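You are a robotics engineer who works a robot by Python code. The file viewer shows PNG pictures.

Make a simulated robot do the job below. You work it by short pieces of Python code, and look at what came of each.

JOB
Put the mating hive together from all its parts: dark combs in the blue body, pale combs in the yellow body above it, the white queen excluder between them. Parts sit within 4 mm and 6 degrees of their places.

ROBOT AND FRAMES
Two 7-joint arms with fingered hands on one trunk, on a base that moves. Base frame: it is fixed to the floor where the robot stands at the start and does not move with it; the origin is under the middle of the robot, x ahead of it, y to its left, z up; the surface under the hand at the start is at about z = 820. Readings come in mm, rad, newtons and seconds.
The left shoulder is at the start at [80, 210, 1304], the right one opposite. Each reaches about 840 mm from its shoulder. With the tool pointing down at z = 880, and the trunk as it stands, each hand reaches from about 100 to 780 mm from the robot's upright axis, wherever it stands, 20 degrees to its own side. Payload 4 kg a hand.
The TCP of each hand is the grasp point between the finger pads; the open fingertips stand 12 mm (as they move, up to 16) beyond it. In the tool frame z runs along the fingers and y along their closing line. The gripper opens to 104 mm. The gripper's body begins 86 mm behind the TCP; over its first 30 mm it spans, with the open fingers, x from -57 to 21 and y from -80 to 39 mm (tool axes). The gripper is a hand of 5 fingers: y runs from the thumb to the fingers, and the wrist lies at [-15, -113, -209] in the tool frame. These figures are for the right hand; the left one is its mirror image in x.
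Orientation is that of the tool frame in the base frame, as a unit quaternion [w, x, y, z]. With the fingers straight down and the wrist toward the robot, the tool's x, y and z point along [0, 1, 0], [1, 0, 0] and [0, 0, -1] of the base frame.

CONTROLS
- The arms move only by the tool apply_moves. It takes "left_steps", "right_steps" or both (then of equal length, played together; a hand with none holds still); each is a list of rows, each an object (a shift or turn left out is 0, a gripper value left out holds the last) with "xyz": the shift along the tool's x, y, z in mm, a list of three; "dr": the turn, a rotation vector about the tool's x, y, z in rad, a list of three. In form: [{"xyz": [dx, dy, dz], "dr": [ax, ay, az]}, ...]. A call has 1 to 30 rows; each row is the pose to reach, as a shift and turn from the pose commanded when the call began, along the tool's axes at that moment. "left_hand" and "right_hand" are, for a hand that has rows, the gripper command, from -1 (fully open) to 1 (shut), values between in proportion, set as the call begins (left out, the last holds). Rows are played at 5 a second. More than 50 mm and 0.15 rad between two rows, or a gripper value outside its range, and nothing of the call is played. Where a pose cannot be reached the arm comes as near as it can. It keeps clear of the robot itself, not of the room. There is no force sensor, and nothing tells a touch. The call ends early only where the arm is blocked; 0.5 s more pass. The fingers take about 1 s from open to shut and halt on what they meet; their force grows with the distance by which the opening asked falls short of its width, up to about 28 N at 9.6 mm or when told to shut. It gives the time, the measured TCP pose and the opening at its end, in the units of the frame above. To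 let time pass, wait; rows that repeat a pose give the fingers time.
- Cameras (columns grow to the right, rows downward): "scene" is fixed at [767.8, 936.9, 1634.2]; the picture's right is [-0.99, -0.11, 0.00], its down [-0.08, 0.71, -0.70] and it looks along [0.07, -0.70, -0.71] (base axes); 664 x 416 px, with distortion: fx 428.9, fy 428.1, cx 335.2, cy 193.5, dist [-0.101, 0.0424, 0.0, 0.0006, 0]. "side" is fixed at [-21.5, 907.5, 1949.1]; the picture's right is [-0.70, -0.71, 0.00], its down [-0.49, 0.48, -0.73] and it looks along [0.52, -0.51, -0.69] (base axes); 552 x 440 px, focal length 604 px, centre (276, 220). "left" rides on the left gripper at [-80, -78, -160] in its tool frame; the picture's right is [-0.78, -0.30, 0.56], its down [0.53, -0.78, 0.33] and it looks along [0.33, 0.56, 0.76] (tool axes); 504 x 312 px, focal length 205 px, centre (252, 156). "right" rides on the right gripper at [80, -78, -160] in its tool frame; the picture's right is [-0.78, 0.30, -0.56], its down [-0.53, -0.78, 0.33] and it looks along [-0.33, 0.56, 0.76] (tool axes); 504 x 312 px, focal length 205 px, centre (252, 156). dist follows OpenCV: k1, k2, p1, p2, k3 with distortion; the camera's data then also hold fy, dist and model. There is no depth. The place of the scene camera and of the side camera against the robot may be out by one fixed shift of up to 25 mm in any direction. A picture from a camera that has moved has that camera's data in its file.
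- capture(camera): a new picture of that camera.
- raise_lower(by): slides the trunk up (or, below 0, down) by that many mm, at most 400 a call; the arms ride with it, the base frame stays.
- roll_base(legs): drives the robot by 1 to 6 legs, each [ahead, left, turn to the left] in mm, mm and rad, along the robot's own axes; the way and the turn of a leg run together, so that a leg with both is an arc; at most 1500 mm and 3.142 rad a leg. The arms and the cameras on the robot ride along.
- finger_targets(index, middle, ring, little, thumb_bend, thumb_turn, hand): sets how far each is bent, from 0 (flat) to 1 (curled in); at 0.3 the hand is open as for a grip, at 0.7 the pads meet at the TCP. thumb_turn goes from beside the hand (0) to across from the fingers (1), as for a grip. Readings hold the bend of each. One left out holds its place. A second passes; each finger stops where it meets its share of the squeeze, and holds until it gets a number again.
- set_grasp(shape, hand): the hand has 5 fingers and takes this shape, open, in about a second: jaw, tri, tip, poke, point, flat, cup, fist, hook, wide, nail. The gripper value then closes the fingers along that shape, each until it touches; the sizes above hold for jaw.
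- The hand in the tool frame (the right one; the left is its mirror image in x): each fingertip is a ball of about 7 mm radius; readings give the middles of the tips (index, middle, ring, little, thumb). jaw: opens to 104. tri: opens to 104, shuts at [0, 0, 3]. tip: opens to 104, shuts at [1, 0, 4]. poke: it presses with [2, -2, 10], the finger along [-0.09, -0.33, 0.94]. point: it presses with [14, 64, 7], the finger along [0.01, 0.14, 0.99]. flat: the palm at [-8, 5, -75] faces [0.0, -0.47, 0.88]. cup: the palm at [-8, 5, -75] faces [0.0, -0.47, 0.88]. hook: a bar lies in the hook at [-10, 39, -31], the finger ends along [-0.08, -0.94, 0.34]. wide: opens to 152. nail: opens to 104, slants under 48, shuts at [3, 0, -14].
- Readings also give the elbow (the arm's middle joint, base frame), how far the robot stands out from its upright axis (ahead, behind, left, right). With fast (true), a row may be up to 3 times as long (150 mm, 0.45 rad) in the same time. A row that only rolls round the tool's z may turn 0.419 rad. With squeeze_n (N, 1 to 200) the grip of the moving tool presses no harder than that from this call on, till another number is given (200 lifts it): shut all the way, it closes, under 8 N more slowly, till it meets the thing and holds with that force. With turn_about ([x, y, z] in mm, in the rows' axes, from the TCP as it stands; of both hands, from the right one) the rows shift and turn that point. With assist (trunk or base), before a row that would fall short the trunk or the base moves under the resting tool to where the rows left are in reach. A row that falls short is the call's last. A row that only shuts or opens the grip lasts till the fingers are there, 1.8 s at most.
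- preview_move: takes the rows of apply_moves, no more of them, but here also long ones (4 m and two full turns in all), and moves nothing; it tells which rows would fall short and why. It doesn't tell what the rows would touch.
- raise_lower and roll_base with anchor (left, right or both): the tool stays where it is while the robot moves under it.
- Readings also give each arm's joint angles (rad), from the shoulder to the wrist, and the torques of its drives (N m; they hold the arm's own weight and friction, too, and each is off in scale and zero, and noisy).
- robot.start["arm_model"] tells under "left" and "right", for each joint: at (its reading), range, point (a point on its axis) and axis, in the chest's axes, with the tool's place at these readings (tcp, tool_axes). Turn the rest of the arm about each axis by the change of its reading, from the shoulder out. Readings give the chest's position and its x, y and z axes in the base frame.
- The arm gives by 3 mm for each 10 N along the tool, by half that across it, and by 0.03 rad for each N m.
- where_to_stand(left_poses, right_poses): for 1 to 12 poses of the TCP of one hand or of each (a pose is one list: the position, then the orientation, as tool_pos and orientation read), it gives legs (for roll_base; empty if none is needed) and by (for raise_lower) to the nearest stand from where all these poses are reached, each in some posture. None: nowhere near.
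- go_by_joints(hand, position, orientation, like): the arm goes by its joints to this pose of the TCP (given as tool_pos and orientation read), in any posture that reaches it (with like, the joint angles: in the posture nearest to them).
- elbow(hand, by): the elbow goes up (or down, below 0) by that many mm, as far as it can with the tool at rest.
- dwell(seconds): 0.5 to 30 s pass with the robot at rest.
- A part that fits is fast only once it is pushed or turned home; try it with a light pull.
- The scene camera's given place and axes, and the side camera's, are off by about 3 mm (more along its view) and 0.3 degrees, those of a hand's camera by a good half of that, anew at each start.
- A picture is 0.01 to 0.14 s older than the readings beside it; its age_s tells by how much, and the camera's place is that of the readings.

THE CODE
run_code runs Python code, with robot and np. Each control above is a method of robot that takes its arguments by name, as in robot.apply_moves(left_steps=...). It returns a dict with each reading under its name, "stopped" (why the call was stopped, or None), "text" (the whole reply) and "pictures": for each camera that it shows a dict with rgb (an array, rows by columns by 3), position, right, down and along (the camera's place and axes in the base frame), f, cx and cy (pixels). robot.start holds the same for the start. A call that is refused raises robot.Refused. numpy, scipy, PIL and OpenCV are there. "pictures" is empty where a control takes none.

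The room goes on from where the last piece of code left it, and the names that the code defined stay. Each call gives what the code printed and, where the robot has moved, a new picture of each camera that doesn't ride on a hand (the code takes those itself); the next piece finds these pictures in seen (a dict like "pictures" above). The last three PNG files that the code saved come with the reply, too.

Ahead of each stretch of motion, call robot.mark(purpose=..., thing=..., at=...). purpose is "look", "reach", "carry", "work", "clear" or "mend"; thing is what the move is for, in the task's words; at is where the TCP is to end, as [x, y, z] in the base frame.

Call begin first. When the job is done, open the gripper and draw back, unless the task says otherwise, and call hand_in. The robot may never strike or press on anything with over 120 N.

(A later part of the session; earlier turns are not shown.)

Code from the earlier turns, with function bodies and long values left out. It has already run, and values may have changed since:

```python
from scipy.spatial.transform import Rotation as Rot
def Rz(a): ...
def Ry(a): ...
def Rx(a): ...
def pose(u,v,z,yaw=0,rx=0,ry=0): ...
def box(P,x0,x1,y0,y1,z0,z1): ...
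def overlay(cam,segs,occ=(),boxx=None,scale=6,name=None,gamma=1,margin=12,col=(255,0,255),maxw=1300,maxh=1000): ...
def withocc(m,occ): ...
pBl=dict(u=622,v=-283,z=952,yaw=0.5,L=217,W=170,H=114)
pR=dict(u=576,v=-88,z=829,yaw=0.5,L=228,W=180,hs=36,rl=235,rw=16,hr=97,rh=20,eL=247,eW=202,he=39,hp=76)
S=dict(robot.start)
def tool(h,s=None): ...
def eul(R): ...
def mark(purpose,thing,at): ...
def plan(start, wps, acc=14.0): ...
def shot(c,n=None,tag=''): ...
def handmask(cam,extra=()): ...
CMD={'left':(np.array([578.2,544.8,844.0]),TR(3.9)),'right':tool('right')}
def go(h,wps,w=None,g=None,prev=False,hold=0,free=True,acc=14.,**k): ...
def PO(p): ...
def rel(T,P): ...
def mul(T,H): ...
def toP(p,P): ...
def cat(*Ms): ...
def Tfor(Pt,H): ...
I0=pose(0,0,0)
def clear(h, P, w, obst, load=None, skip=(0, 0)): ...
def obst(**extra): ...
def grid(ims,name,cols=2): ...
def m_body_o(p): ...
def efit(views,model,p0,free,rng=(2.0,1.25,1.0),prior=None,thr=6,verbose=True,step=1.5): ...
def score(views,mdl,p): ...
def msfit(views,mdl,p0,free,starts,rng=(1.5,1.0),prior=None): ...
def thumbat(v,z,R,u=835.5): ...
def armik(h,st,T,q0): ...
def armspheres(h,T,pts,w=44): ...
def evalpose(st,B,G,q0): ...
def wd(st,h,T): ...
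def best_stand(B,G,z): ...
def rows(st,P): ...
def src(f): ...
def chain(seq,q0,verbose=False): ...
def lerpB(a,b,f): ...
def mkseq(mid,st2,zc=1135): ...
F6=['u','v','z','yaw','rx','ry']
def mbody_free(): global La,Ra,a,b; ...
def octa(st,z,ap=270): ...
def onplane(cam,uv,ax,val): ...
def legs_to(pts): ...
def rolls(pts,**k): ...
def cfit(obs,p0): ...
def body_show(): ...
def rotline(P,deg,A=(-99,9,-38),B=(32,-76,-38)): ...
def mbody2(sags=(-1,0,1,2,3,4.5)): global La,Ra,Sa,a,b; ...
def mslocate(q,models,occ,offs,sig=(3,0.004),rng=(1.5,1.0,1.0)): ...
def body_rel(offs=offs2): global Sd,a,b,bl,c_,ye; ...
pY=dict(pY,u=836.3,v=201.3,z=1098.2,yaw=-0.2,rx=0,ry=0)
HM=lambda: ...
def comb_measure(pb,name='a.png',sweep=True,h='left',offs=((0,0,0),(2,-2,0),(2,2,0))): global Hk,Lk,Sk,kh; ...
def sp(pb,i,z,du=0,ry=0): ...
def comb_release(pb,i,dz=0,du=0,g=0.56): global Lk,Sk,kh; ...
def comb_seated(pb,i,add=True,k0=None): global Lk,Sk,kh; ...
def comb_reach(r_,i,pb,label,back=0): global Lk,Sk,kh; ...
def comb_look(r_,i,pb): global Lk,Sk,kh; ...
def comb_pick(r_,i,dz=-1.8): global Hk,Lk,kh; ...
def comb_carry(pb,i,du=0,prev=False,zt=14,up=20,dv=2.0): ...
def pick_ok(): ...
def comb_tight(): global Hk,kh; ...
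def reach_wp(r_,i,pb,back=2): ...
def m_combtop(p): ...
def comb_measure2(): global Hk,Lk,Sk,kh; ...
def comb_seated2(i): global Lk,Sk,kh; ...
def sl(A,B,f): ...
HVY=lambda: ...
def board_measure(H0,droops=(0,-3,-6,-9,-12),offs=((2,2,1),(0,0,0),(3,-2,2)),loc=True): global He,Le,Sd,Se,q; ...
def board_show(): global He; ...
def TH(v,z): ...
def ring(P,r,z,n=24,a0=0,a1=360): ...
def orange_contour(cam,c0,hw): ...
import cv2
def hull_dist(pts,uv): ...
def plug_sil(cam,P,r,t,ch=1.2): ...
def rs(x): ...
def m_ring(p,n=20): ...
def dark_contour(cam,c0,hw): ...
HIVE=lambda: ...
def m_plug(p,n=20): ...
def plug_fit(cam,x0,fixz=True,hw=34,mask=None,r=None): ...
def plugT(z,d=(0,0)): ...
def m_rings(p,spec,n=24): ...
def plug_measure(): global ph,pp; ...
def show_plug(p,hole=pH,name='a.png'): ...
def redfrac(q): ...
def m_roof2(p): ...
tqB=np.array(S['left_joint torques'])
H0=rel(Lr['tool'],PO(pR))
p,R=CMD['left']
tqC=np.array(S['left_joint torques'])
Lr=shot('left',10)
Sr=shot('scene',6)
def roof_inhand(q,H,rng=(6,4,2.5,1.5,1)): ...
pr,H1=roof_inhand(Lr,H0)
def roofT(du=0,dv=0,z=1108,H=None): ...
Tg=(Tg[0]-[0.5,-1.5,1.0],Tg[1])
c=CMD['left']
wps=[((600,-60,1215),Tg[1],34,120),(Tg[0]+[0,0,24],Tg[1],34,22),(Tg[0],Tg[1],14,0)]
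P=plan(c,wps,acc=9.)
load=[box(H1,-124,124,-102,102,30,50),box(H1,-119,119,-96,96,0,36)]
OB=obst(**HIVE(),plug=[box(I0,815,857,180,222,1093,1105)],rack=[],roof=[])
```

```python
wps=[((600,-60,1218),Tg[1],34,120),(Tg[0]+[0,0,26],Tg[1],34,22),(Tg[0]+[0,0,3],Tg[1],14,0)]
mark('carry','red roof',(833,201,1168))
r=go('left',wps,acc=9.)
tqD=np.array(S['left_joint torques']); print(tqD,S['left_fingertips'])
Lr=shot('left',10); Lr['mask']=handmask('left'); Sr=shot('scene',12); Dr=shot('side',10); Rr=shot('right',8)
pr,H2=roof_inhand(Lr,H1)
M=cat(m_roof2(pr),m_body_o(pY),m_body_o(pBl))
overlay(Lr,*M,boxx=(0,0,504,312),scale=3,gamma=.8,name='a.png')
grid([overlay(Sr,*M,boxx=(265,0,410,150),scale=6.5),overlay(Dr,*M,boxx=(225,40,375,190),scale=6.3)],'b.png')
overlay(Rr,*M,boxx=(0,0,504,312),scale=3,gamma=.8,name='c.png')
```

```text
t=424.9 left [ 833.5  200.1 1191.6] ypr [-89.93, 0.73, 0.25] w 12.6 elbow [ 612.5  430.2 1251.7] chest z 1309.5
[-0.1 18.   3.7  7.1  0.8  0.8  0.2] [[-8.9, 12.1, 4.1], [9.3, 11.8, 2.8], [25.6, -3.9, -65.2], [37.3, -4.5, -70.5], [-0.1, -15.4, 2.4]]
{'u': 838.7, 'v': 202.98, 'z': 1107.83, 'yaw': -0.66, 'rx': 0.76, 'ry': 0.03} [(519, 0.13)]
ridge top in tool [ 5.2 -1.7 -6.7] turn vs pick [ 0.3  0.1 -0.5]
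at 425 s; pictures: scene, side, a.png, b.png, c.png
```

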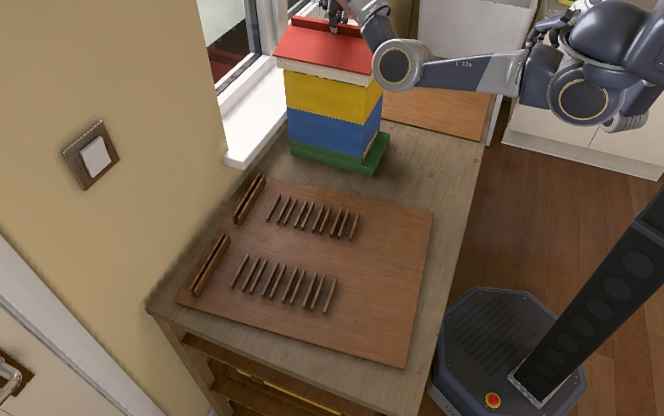

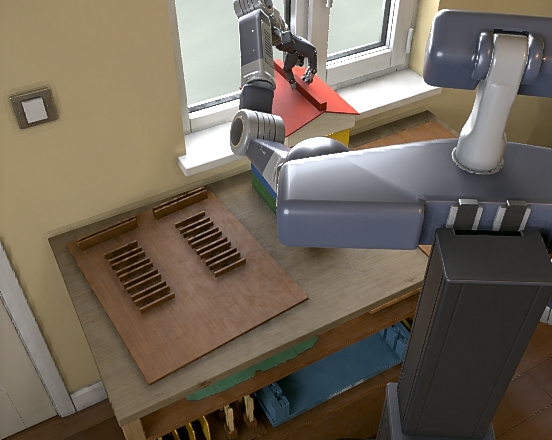

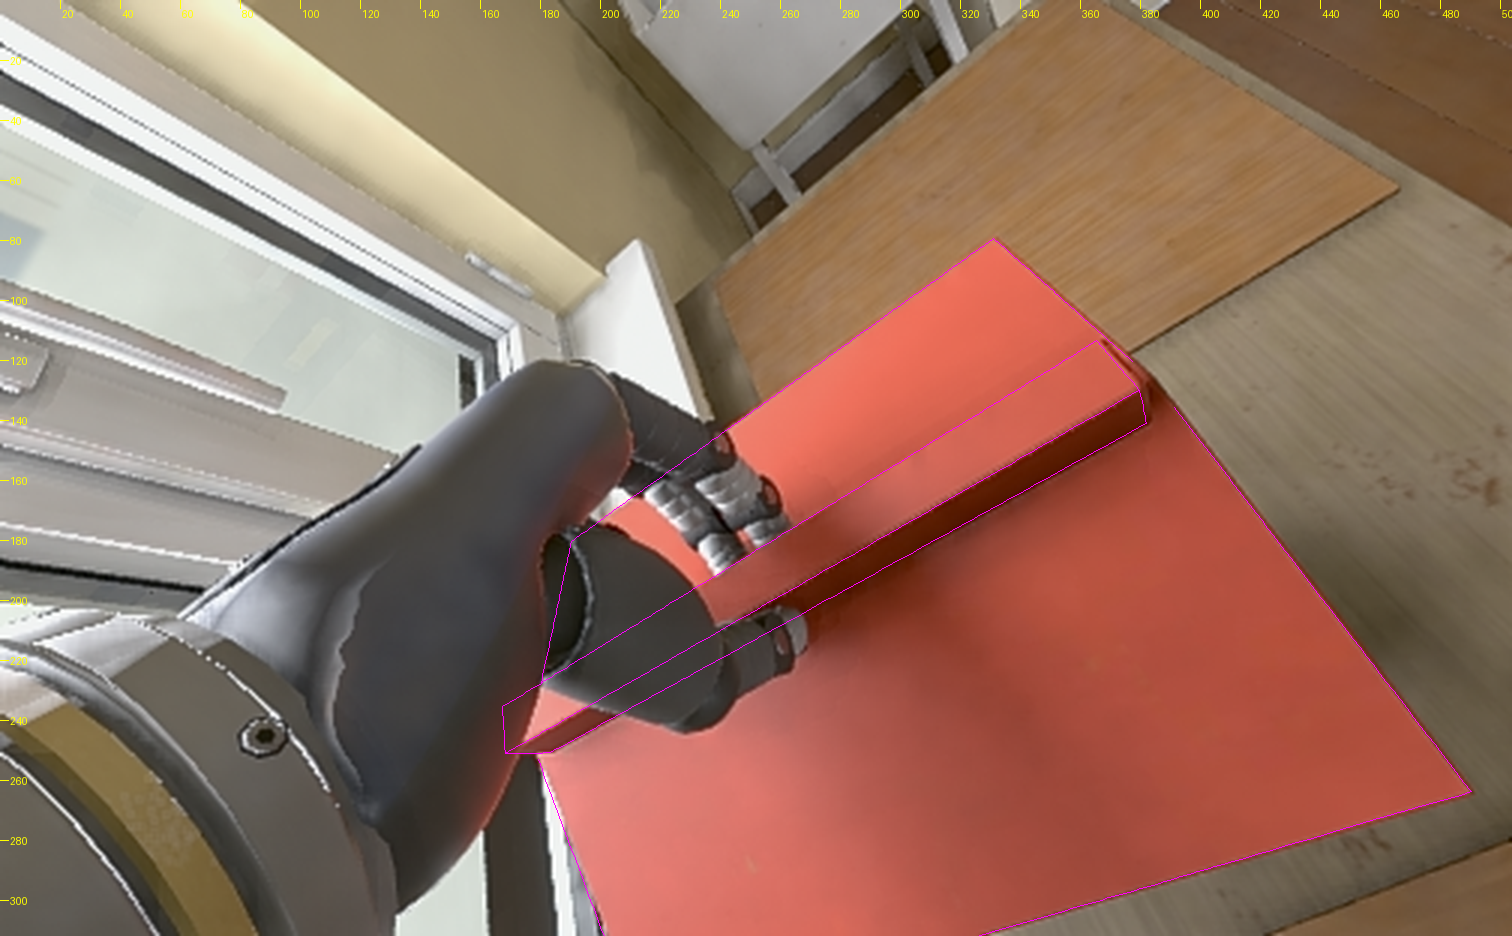

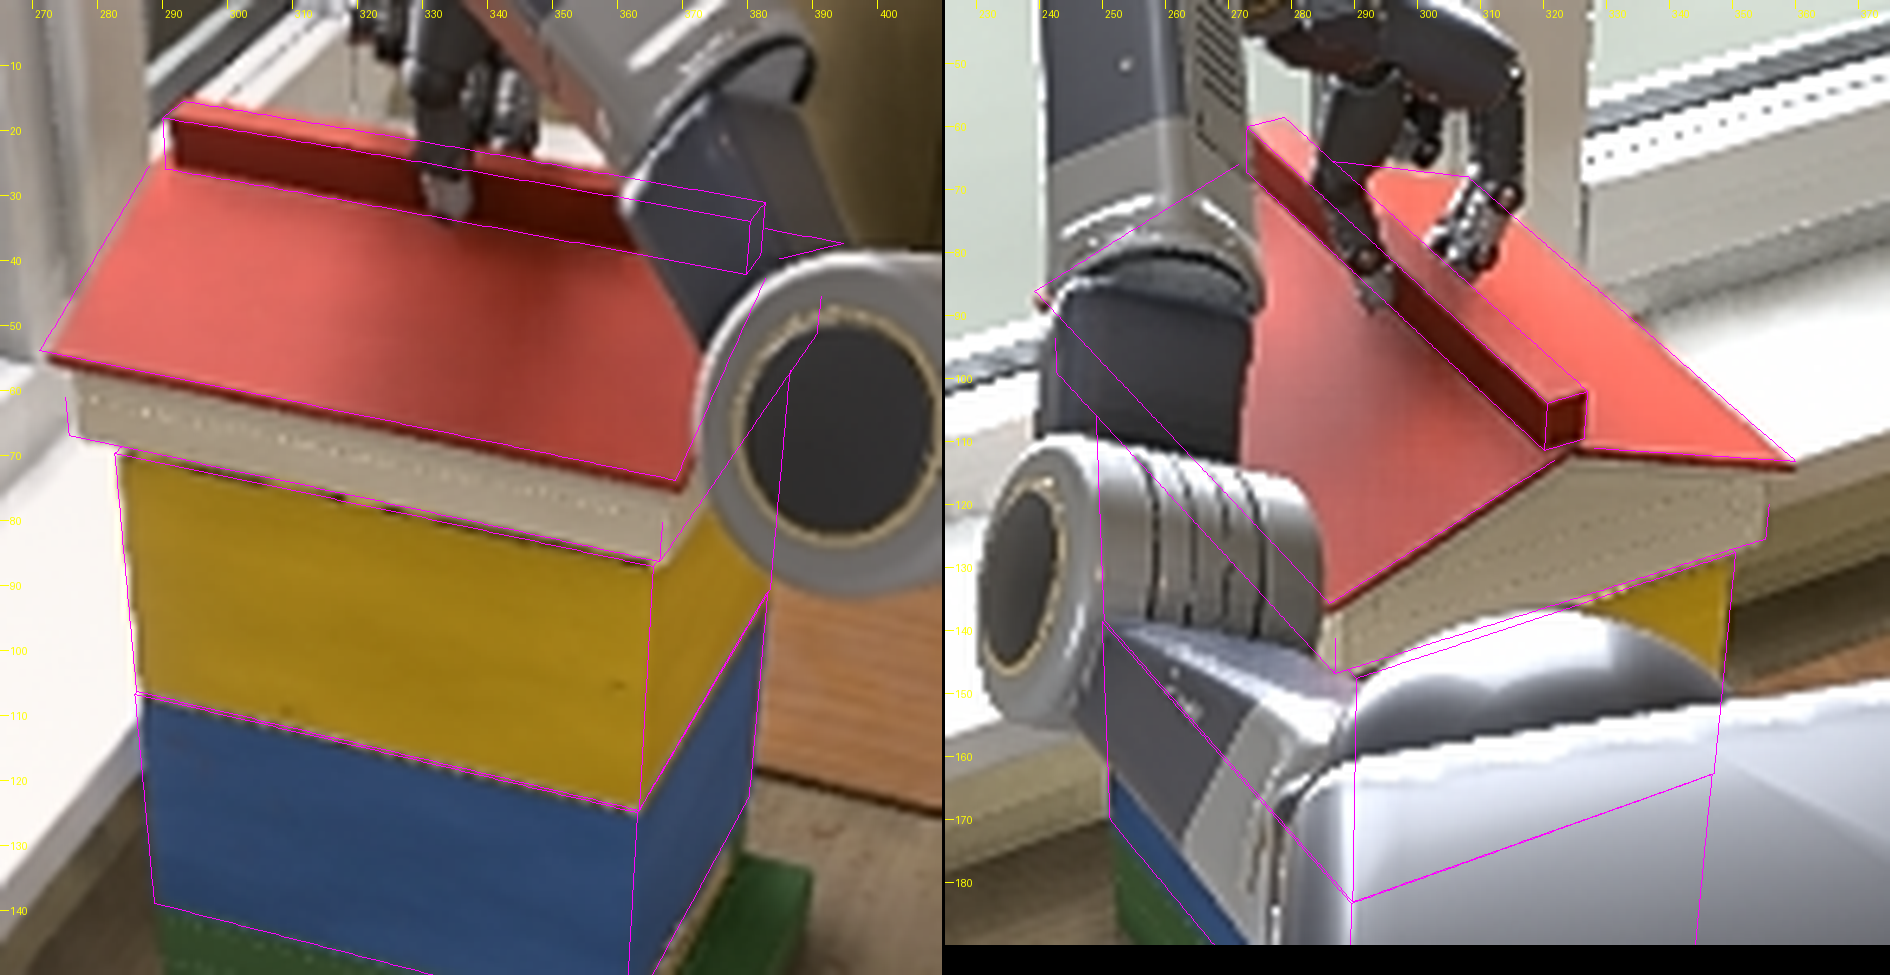

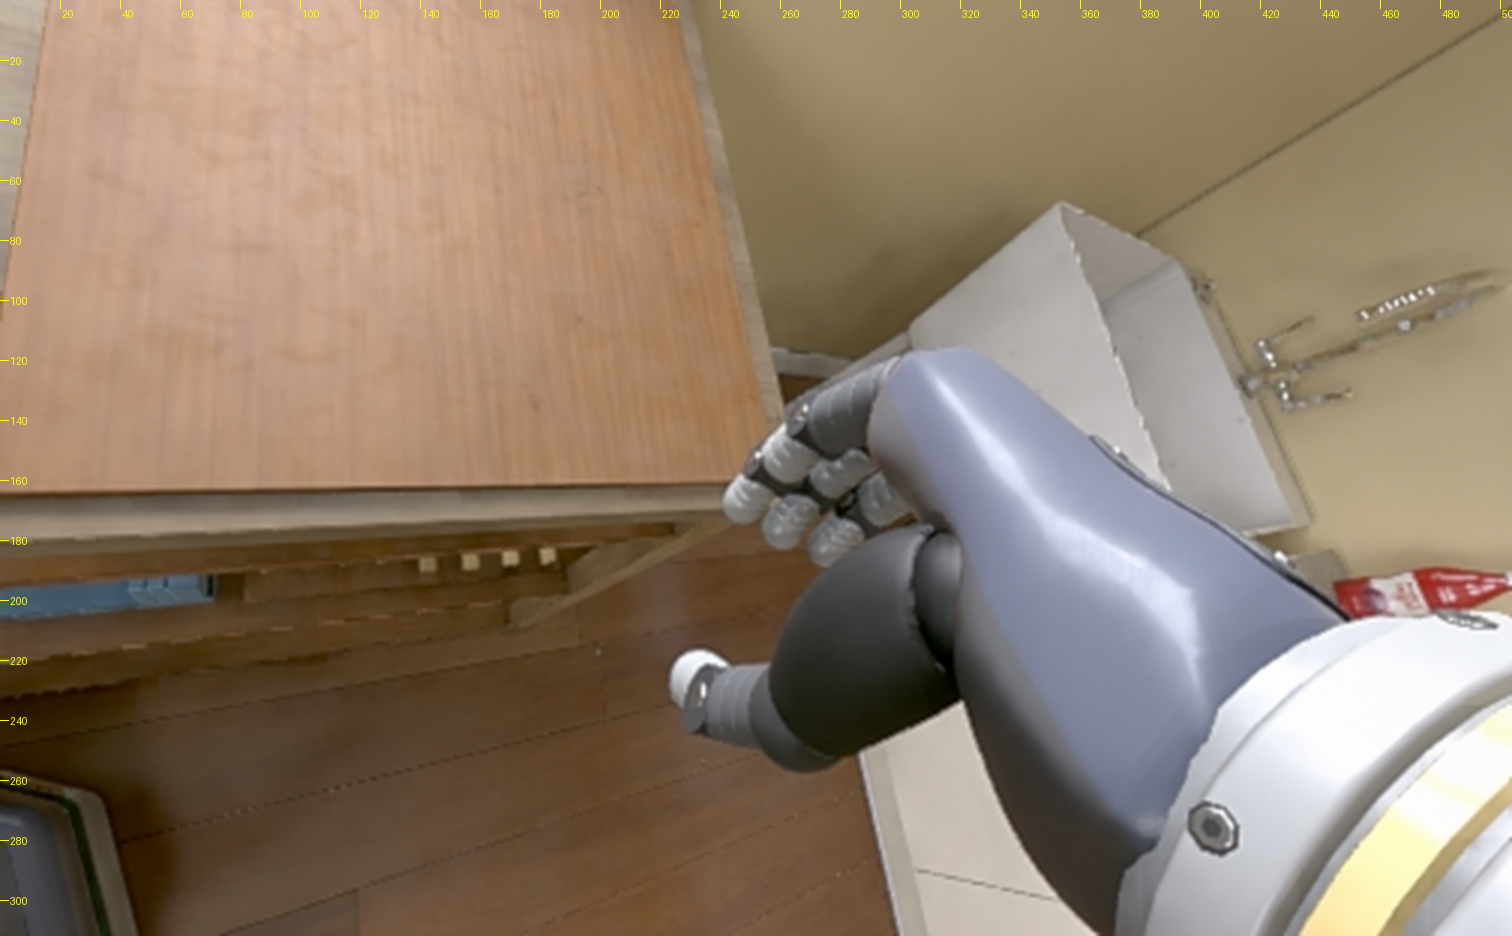

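```python
def pm(q,*Ps):
    m=np.zeros(q['rgb'].shape[:2],np.uint8)
    for P in Ps: cv2.fillPoly(m,[np.array(P,np.int32)],1)
    return m>0
def roof_masks(Sr,Dr,dy=0):
    Sr['mask']=pm(Sr,[(326,0),(326,38+dy),(340,38+dy),(350,27+dy),(357,36+dy),(369,58+dy),(370,78+dy),(380,92+dy),(400,96+dy),(470,96),(470,0)])
    Dr['mask']=pm(Dr,[(225,0),(277,0),(277,52+dy),(274,110+dy),(286,116+dy),(288,143),(300,138),(320,134),(340,139),(352,148),(400,140),(400,260),(225,260)],[(281,40),(281,80+dy),(290,93+dy),(299,90+dy),(314,88+dy),(319,70),(319,40)])
roof_masks(Sr,Dr)
for q in(Sr,Dr): 
    y=efit([q],withocc(m_body_o,m_roof2(pr)[1]),pY,['u','v'],rng=(1.5,1))
pf=efit([Sr,Dr],m_roof2,pr,F6,rng=(2,1.5,1,1))
pf=efit([Sr,Dr],m_roof2,pr,['u','v','z','yaw'],rng=(2,1.5,1,1))
for q in(Sr,Dr): efit([q],m_roof2,dict(pf,z=1108),['u','v','yaw'],rng=(1.5,1,1))
M=cat(m_roof2(pf),m_body_o(pY))
grid([overlay(Sr,*M,boxx=(265,5,395,130),scale=7.3),overlay(Dr,*M,boxx=(235,45,365,170),scale=7.3)],'b.png')
```

```text
{'u': 834.97, 'v': 202.45} [(166, 0.17)]
{'u': 836.6, 'v': 202.8} [(25, 0.16)]
{'u': 833.84, 'v': 205.74, 'z': 1110.34, 'yaw': -1.05, 'rx': 0.26, 'ry': 0.16} [(231, 0.13), (159, 0.24)]
{'u': 835.1, 'v': 205.17, 'z': 1109.32, 'yaw': -0.88} [(231, 0.23), (158, 0.17)]
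{'u': 835.41, 'v': 203.57, 'yaw': -0.91} [(229, 0.19)]
{'u': 837.45, 'v': 203.62, 'yaw': -0.81} [(160, 0.16)]
at 425 s; pictures: b.png
```

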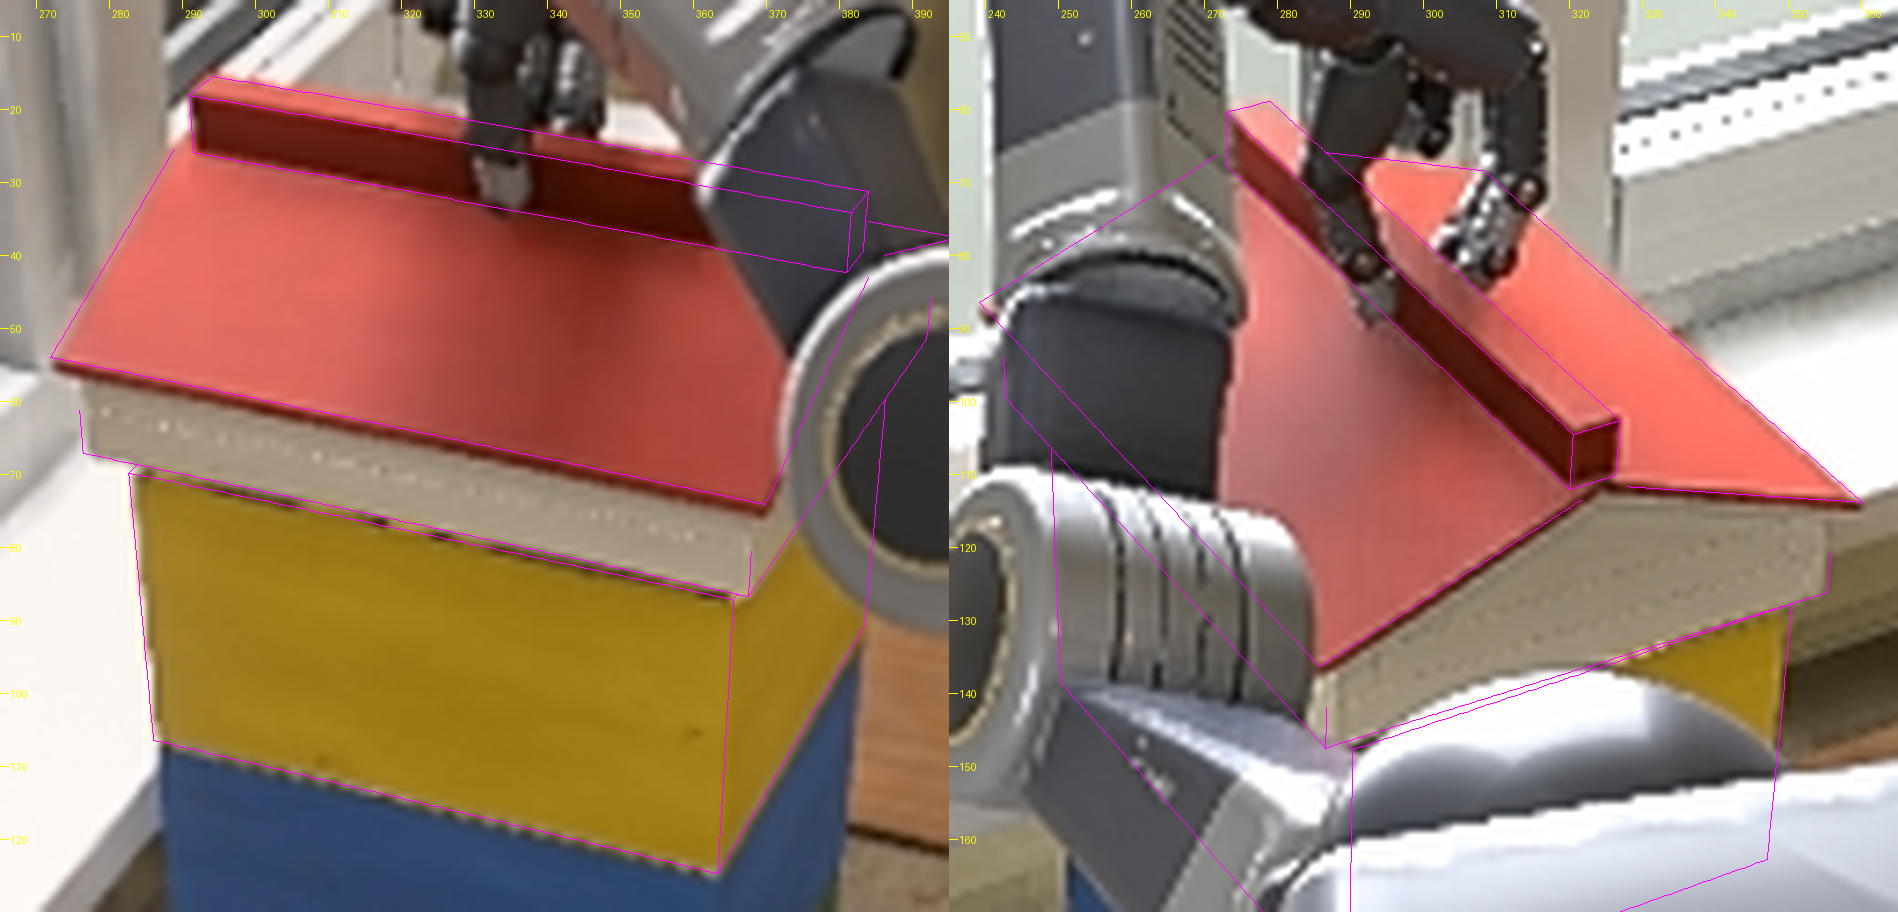

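```python
def roof_move(du,dv,dz,dyaw=0,drx=0,dry=0,sp=10,free=True):
    c,Rc=CMD['left']; piv=c+Rc@H2[0]; D=Rz(np.radians(dyaw))@Ry(np.radians(dry))@Rx(np.radians(drx))
    t0=np.array(S['left_joint torques']); p0=tool('left')[0]
    r=go('left',[(piv+[du,dv,dz]+D@(c-piv),D@Rc,sp,0)],free=free)
    print('moved',tool('left')[0]-p0,'cmd',CMD['left'][0],'dtq',np.array(S['left_joint torques'])-t0)
def roof_measure(dy=0,zoff=1.5):
    global Lr,Sr,Dr,pr,pf,H2
    Lr=shot('left',10); Lr['mask']=handmask('left'); Sr=shot('scene',12); Dr=shot('side',12)
    pr,H2=roof_inhand(Lr,H2); roof_masks(Sr,Dr,dy)
    p0=dict(pr,u=pr['u']-3,v=pr['v']+1.5,z=pr['z']+zoff)
    pf=efit([Sr,Dr],m_roof2,p0,F6,rng=(2,1.5,1,1))
    pf=efit([Sr,Dr],m_roof2,dict(pf,z=p0['z']),['u','v','yaw','rx','ry'],rng=(1.5,1,1))
    M=cat(m_roof2(pf),m_body_o(pY))
    grid([overlay(Sr,*M,boxx=(265,5,395,130),scale=7.3),overlay(Dr,*M,boxx=(235,45,365,170),scale=7.3)],'b.png')
print(CMD['left'][0],tool('left')[0])
roof_move(1.0,-2.6,-7.5,dyaw=0.7,drx=-0.4)
roof_measure(dy=3)
```

```text
[ 833.   201.2 1193.9] [ 833.5  200.1 1191.6]
t=425.6 left [ 834.2  198.3 1184.3] ypr [-89.47, 0.39, 0.3] w 12.6 elbow [ 611.8  429.2 1246.8] chest z 1309.5
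moved [ 0.6 -1.8 -7.3] cmd [ 834.1  198.9 1185.9] dtq [-0.2  0.4  0.2  0.   0.   0.  -0.1]
{'u': 839.4, 'v': 198.74, 'z': 1099.91, 'yaw': -0.29, 'rx': 0.39, 'ry': -0.32} [(506, 0.13)]
ridge top in tool [ 4.8  0.2 -6.1] turn vs pick [ 0.3 -0.2 -0.6]
{'u': 834.82, 'v': 203.05, 'z': 1102.56, 'yaw': -0.7, 'rx': 0.13, 'ry': -0.1} [(229, 0.15), (155, 0.24)]
{'u': 835.82, 'v': 201.78, 'yaw': -0.74, 'rx': 0.3, 'ry': -0.03} [(229, 0.18), (155, 0.18)]
at 426 s; pictures: scene, side, b.png
```

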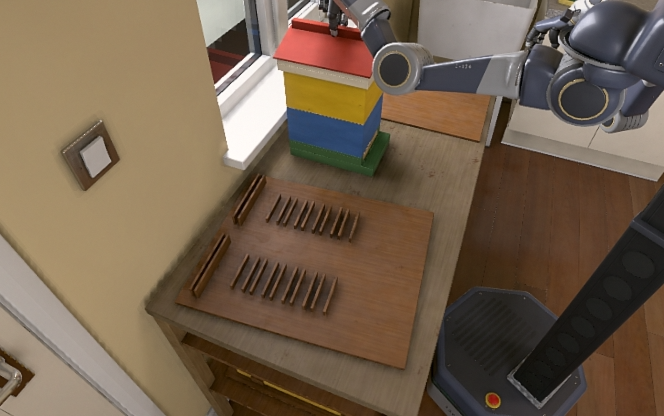

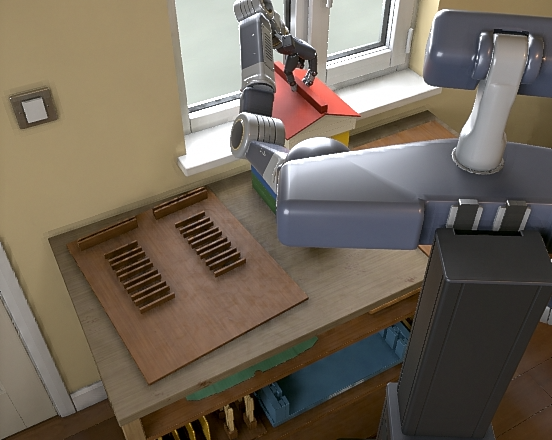

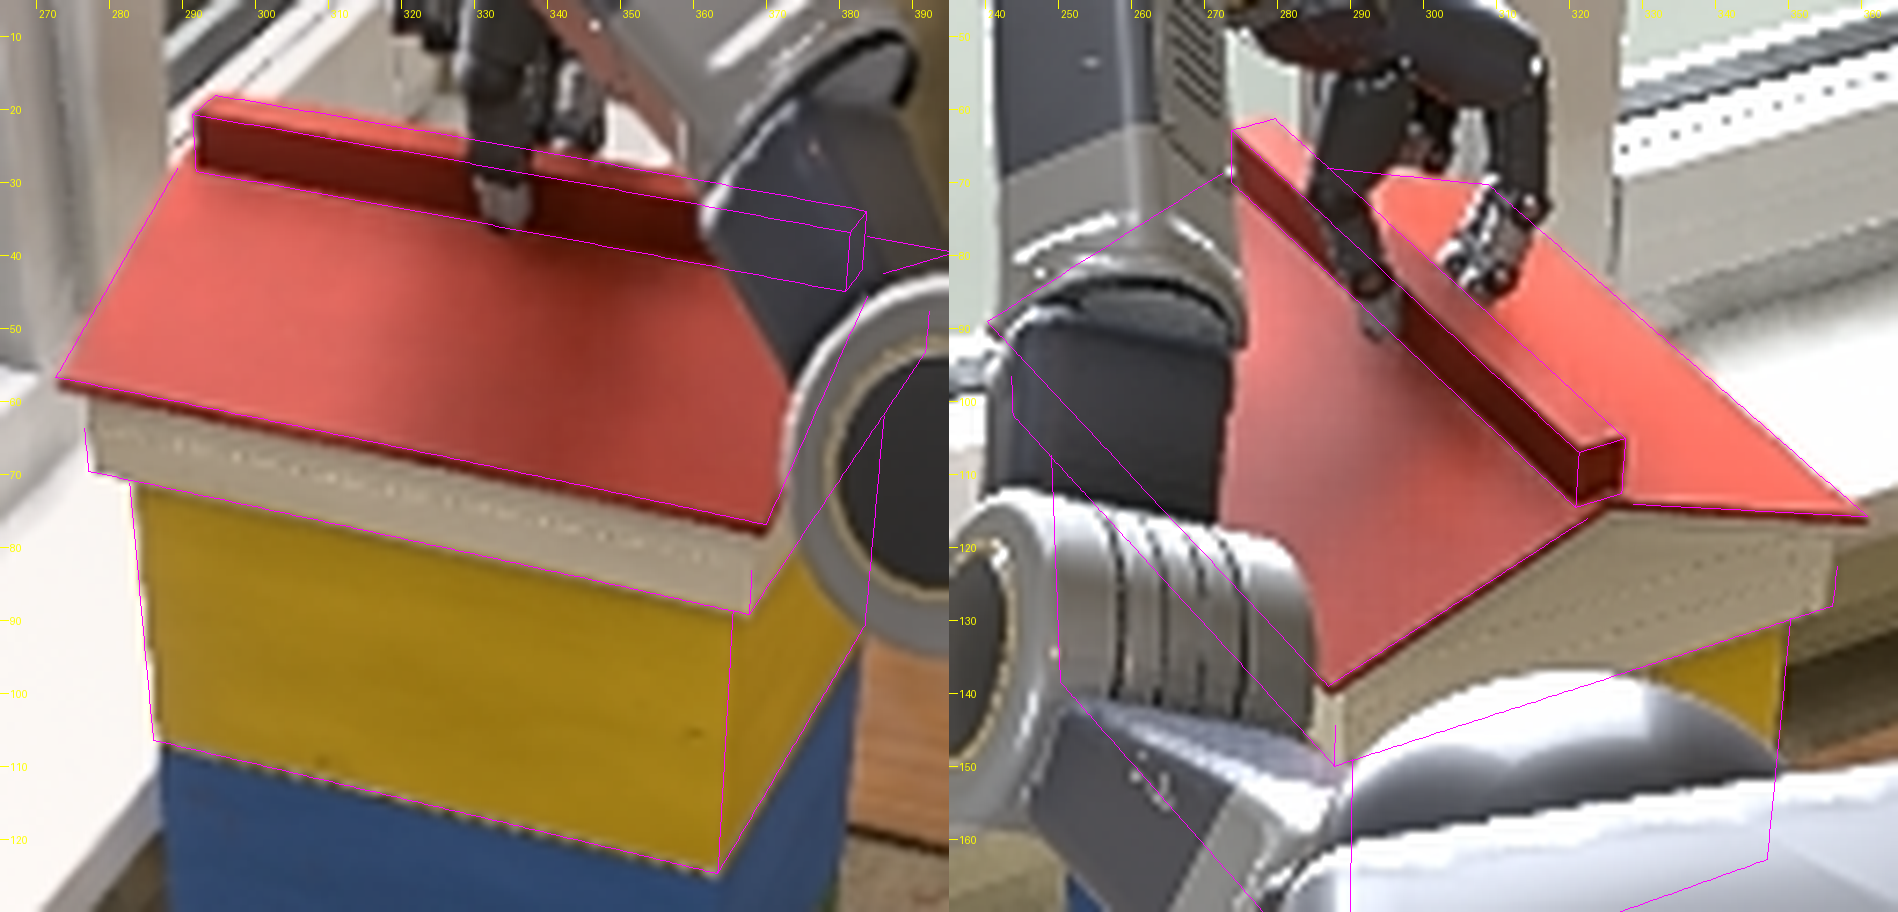

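```python
roof_move(0.3,0.3,-10,dyaw=0.35,sp=6,free=False)
roof_measure(dy=7)
```

```text
t=426.4 left [ 835.3  199.6 1173.8] ypr [-89.0, 0.26, 0.2] w 12.6 elbow [ 609.2  436.2 1238.1] chest z 1309.5
moved [  1.1   1.2 -10.5] cmd [ 834.4  199.2 1175.9] dtq [ 0.5 -0.1  0.   0.3  0.  -0.  -0. ]
{'u': 837.75, 'v': 201.06, 'z': 1089.48, 'yaw': 0.07, 'rx': 0.52, 'ry': 0.2} [(500, 0.13)]
ridge top in tool [ 2.8 -0.6 -6.2] turn vs pick [ 0.6  0.2 -0.7]
{'u': 834.75, 'v': 204.93, 'z': 1092.27, 'yaw': 0.92, 'rx': 0.29, 'ry': -0.44} [(228, 0.13), (151, 0.15)]
{'u': 835.98, 'v': 203.47, 'yaw': 0.77, 'rx': 0.44, 'ry': -0.39} [(228, 0.16), (146, 0.15)]
at 426 s; pictures: scene, side, b.png
```

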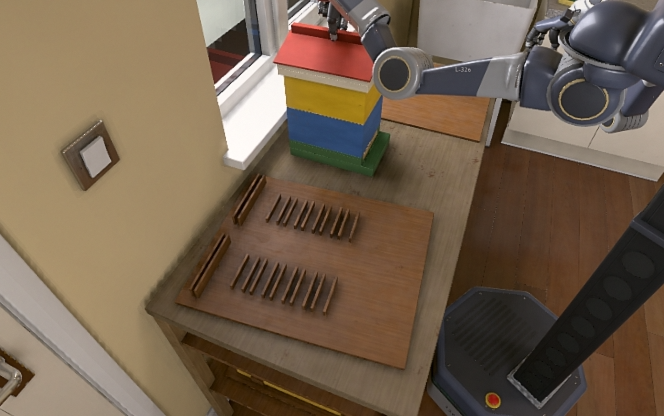

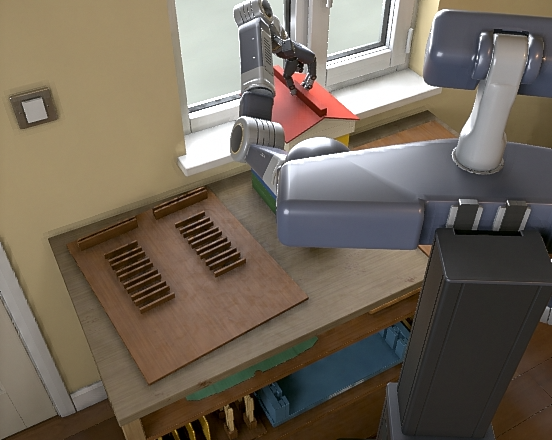

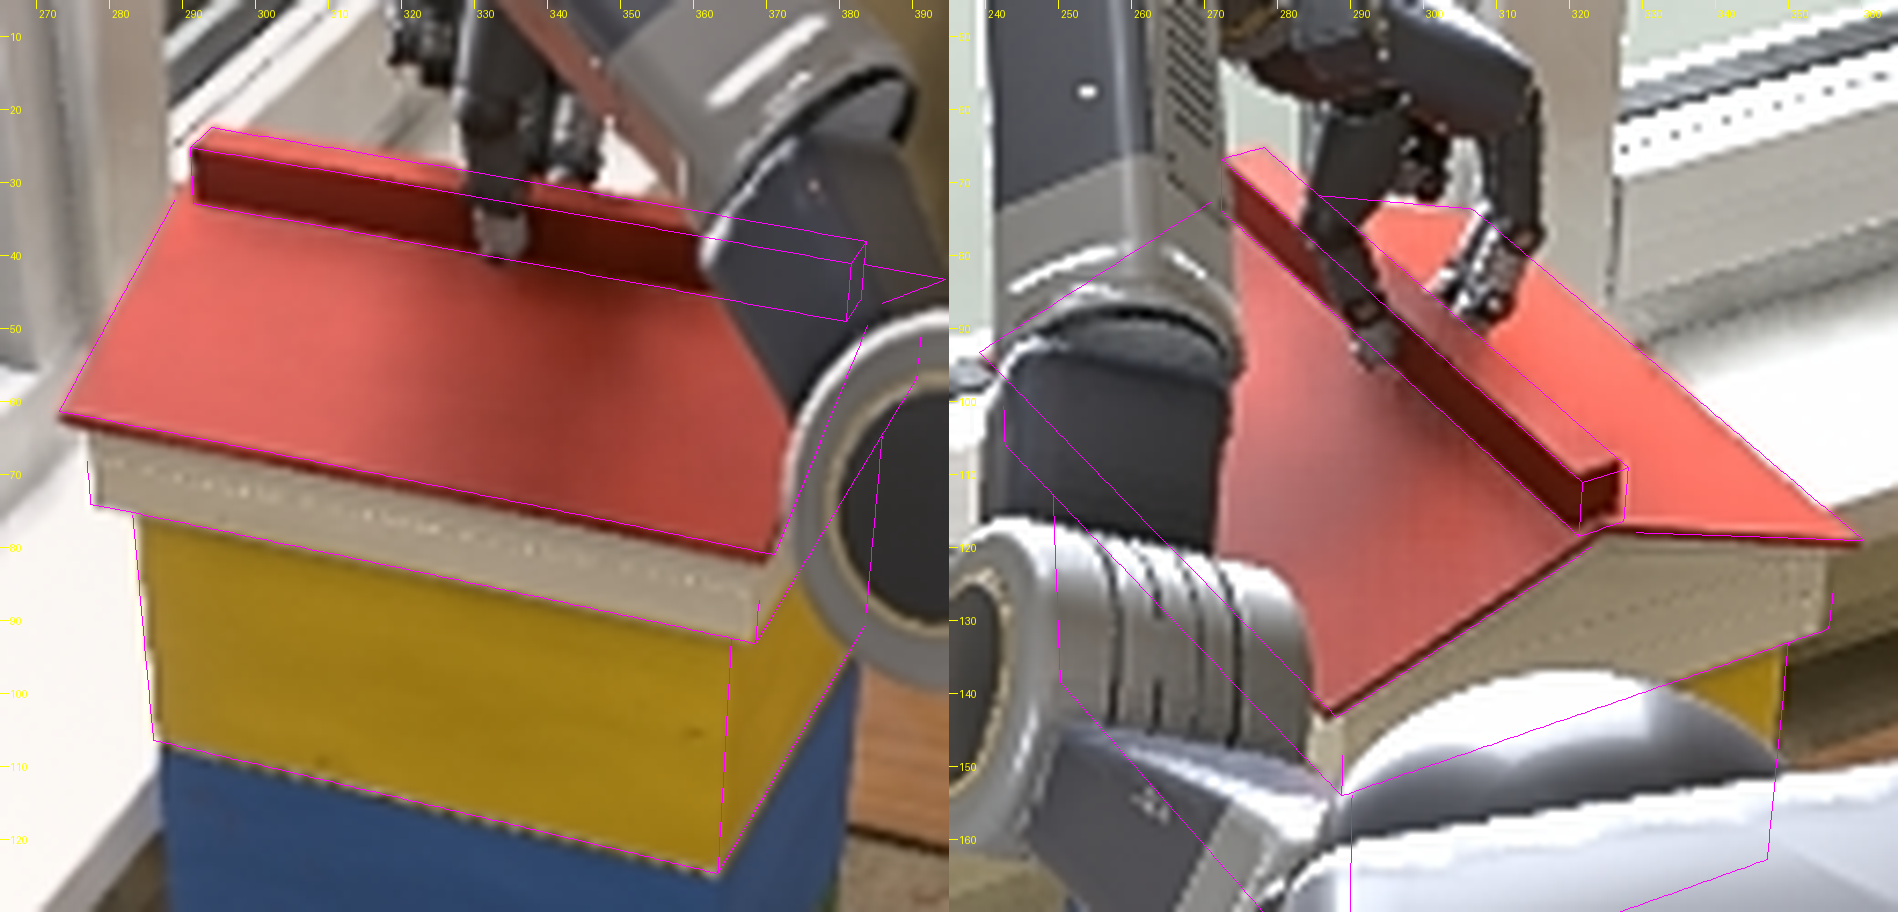

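```python
roof_move(-0.5,-1.0,-9,sp=5,free=False)
roof_measure(dy=10)
```

```text
t=427.3 left [ 834.5  199.  1167.6] ypr [-89.0, 0.37, 0.18] w 12.5 elbow [ 606.8  433.3 1232.3] chest z 1309.5
moved [-0.8 -0.5 -6.2] cmd [ 833.9  198.2 1166.9] dtq [-0.3  0.1 -0.2 -0.3  0.   0.1  0. ]
{'u': 838.4, 'v': 201.31, 'z': 1081.91, 'yaw': 0.11, 'rx': 0.72, 'ry': 0.62} [(523, 0.15)]
ridge top in tool [ 5.  -1.1 -4.8] turn vs pick [ 0.7  0.6 -0.6]
{'u': 834.09, 'v': 204.42, 'z': 1085.28, 'yaw': -0.19, 'rx': 0.39, 'ry': 0.48} [(223, 0.13), (142, 0.26)]
{'u': 835.7, 'v': 202.4, 'yaw': -0.3, 'rx': 0.65, 'ry': 0.62} [(226, 0.19), (142, 0.19)]
at 427 s; pictures: scene, side, b.png
```

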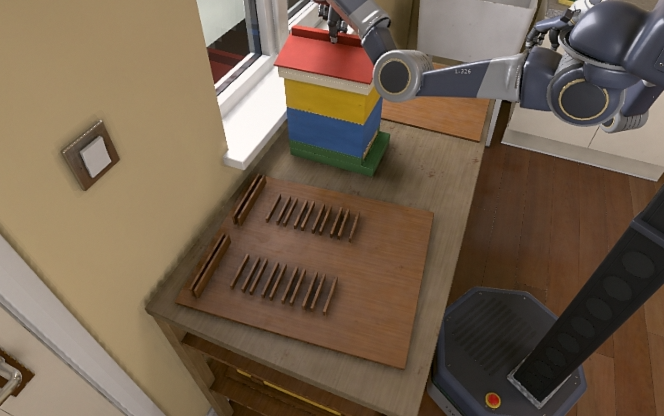

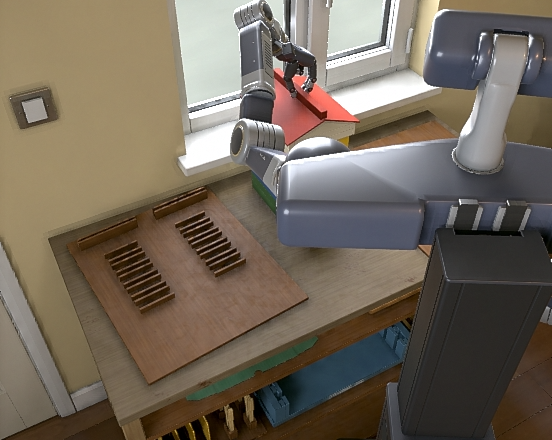

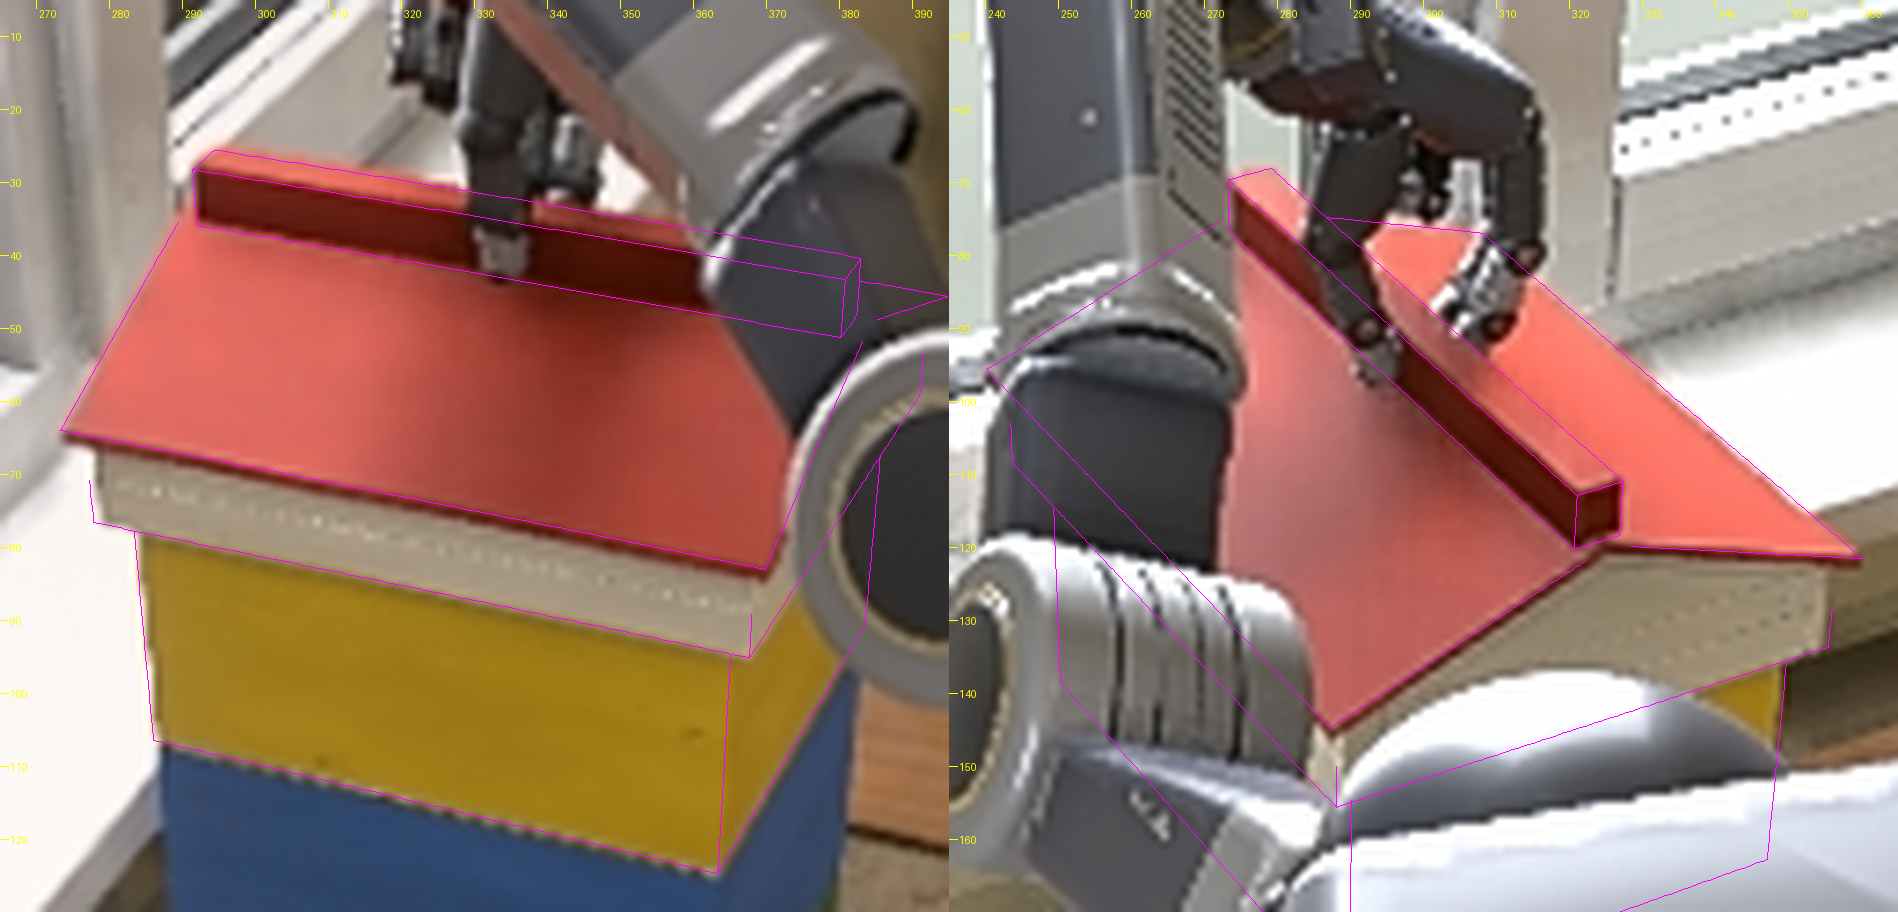

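```python
roof_move(0,0,-6,sp=5,free=False)
roof_measure(dy=12); print(S['left_joint torques'])
```

```text
t=428.0 left [ 834.4  198.2 1165.1] ypr [-89.0, 0.16, 0.33] w 13.3 elbow [ 606.9  436.5 1233.4] chest z 1310.7
moved [-0.1 -0.9 -2.5] cmd [ 833.9  198.2 1160.9] dtq [-1.3 -4.  -1.9 -2.6 -0.5 -0.4 -0.1]
{'u': 837.44, 'v': 201.09, 'z': 1080.93, 'yaw': 0.18, 'rx': 0.13, 'ry': 0.0} [(507, 0.12)]
ridge top in tool [ 3.1 -2.7 -6.3] turn vs pick [ 0.3  0.1 -0.6]
{'u': 833.56, 'v': 204.33, 'z': 1083.98, 'yaw': -0.24, 'rx': -0.11, 'ry': 0.17} [(222, 0.14), (136, 0.22)]
{'u': 834.84, 'v': 202.64, 'yaw': -0.35, 'rx': 0.1, 'ry': 0.28} [(220, 0.17), (135, 0.18)]
[-1.45, 14.45, 1.81, 4.54, 0.37, 0.48, -0.02]
at 428 s; pictures: scene, side, b.png
```

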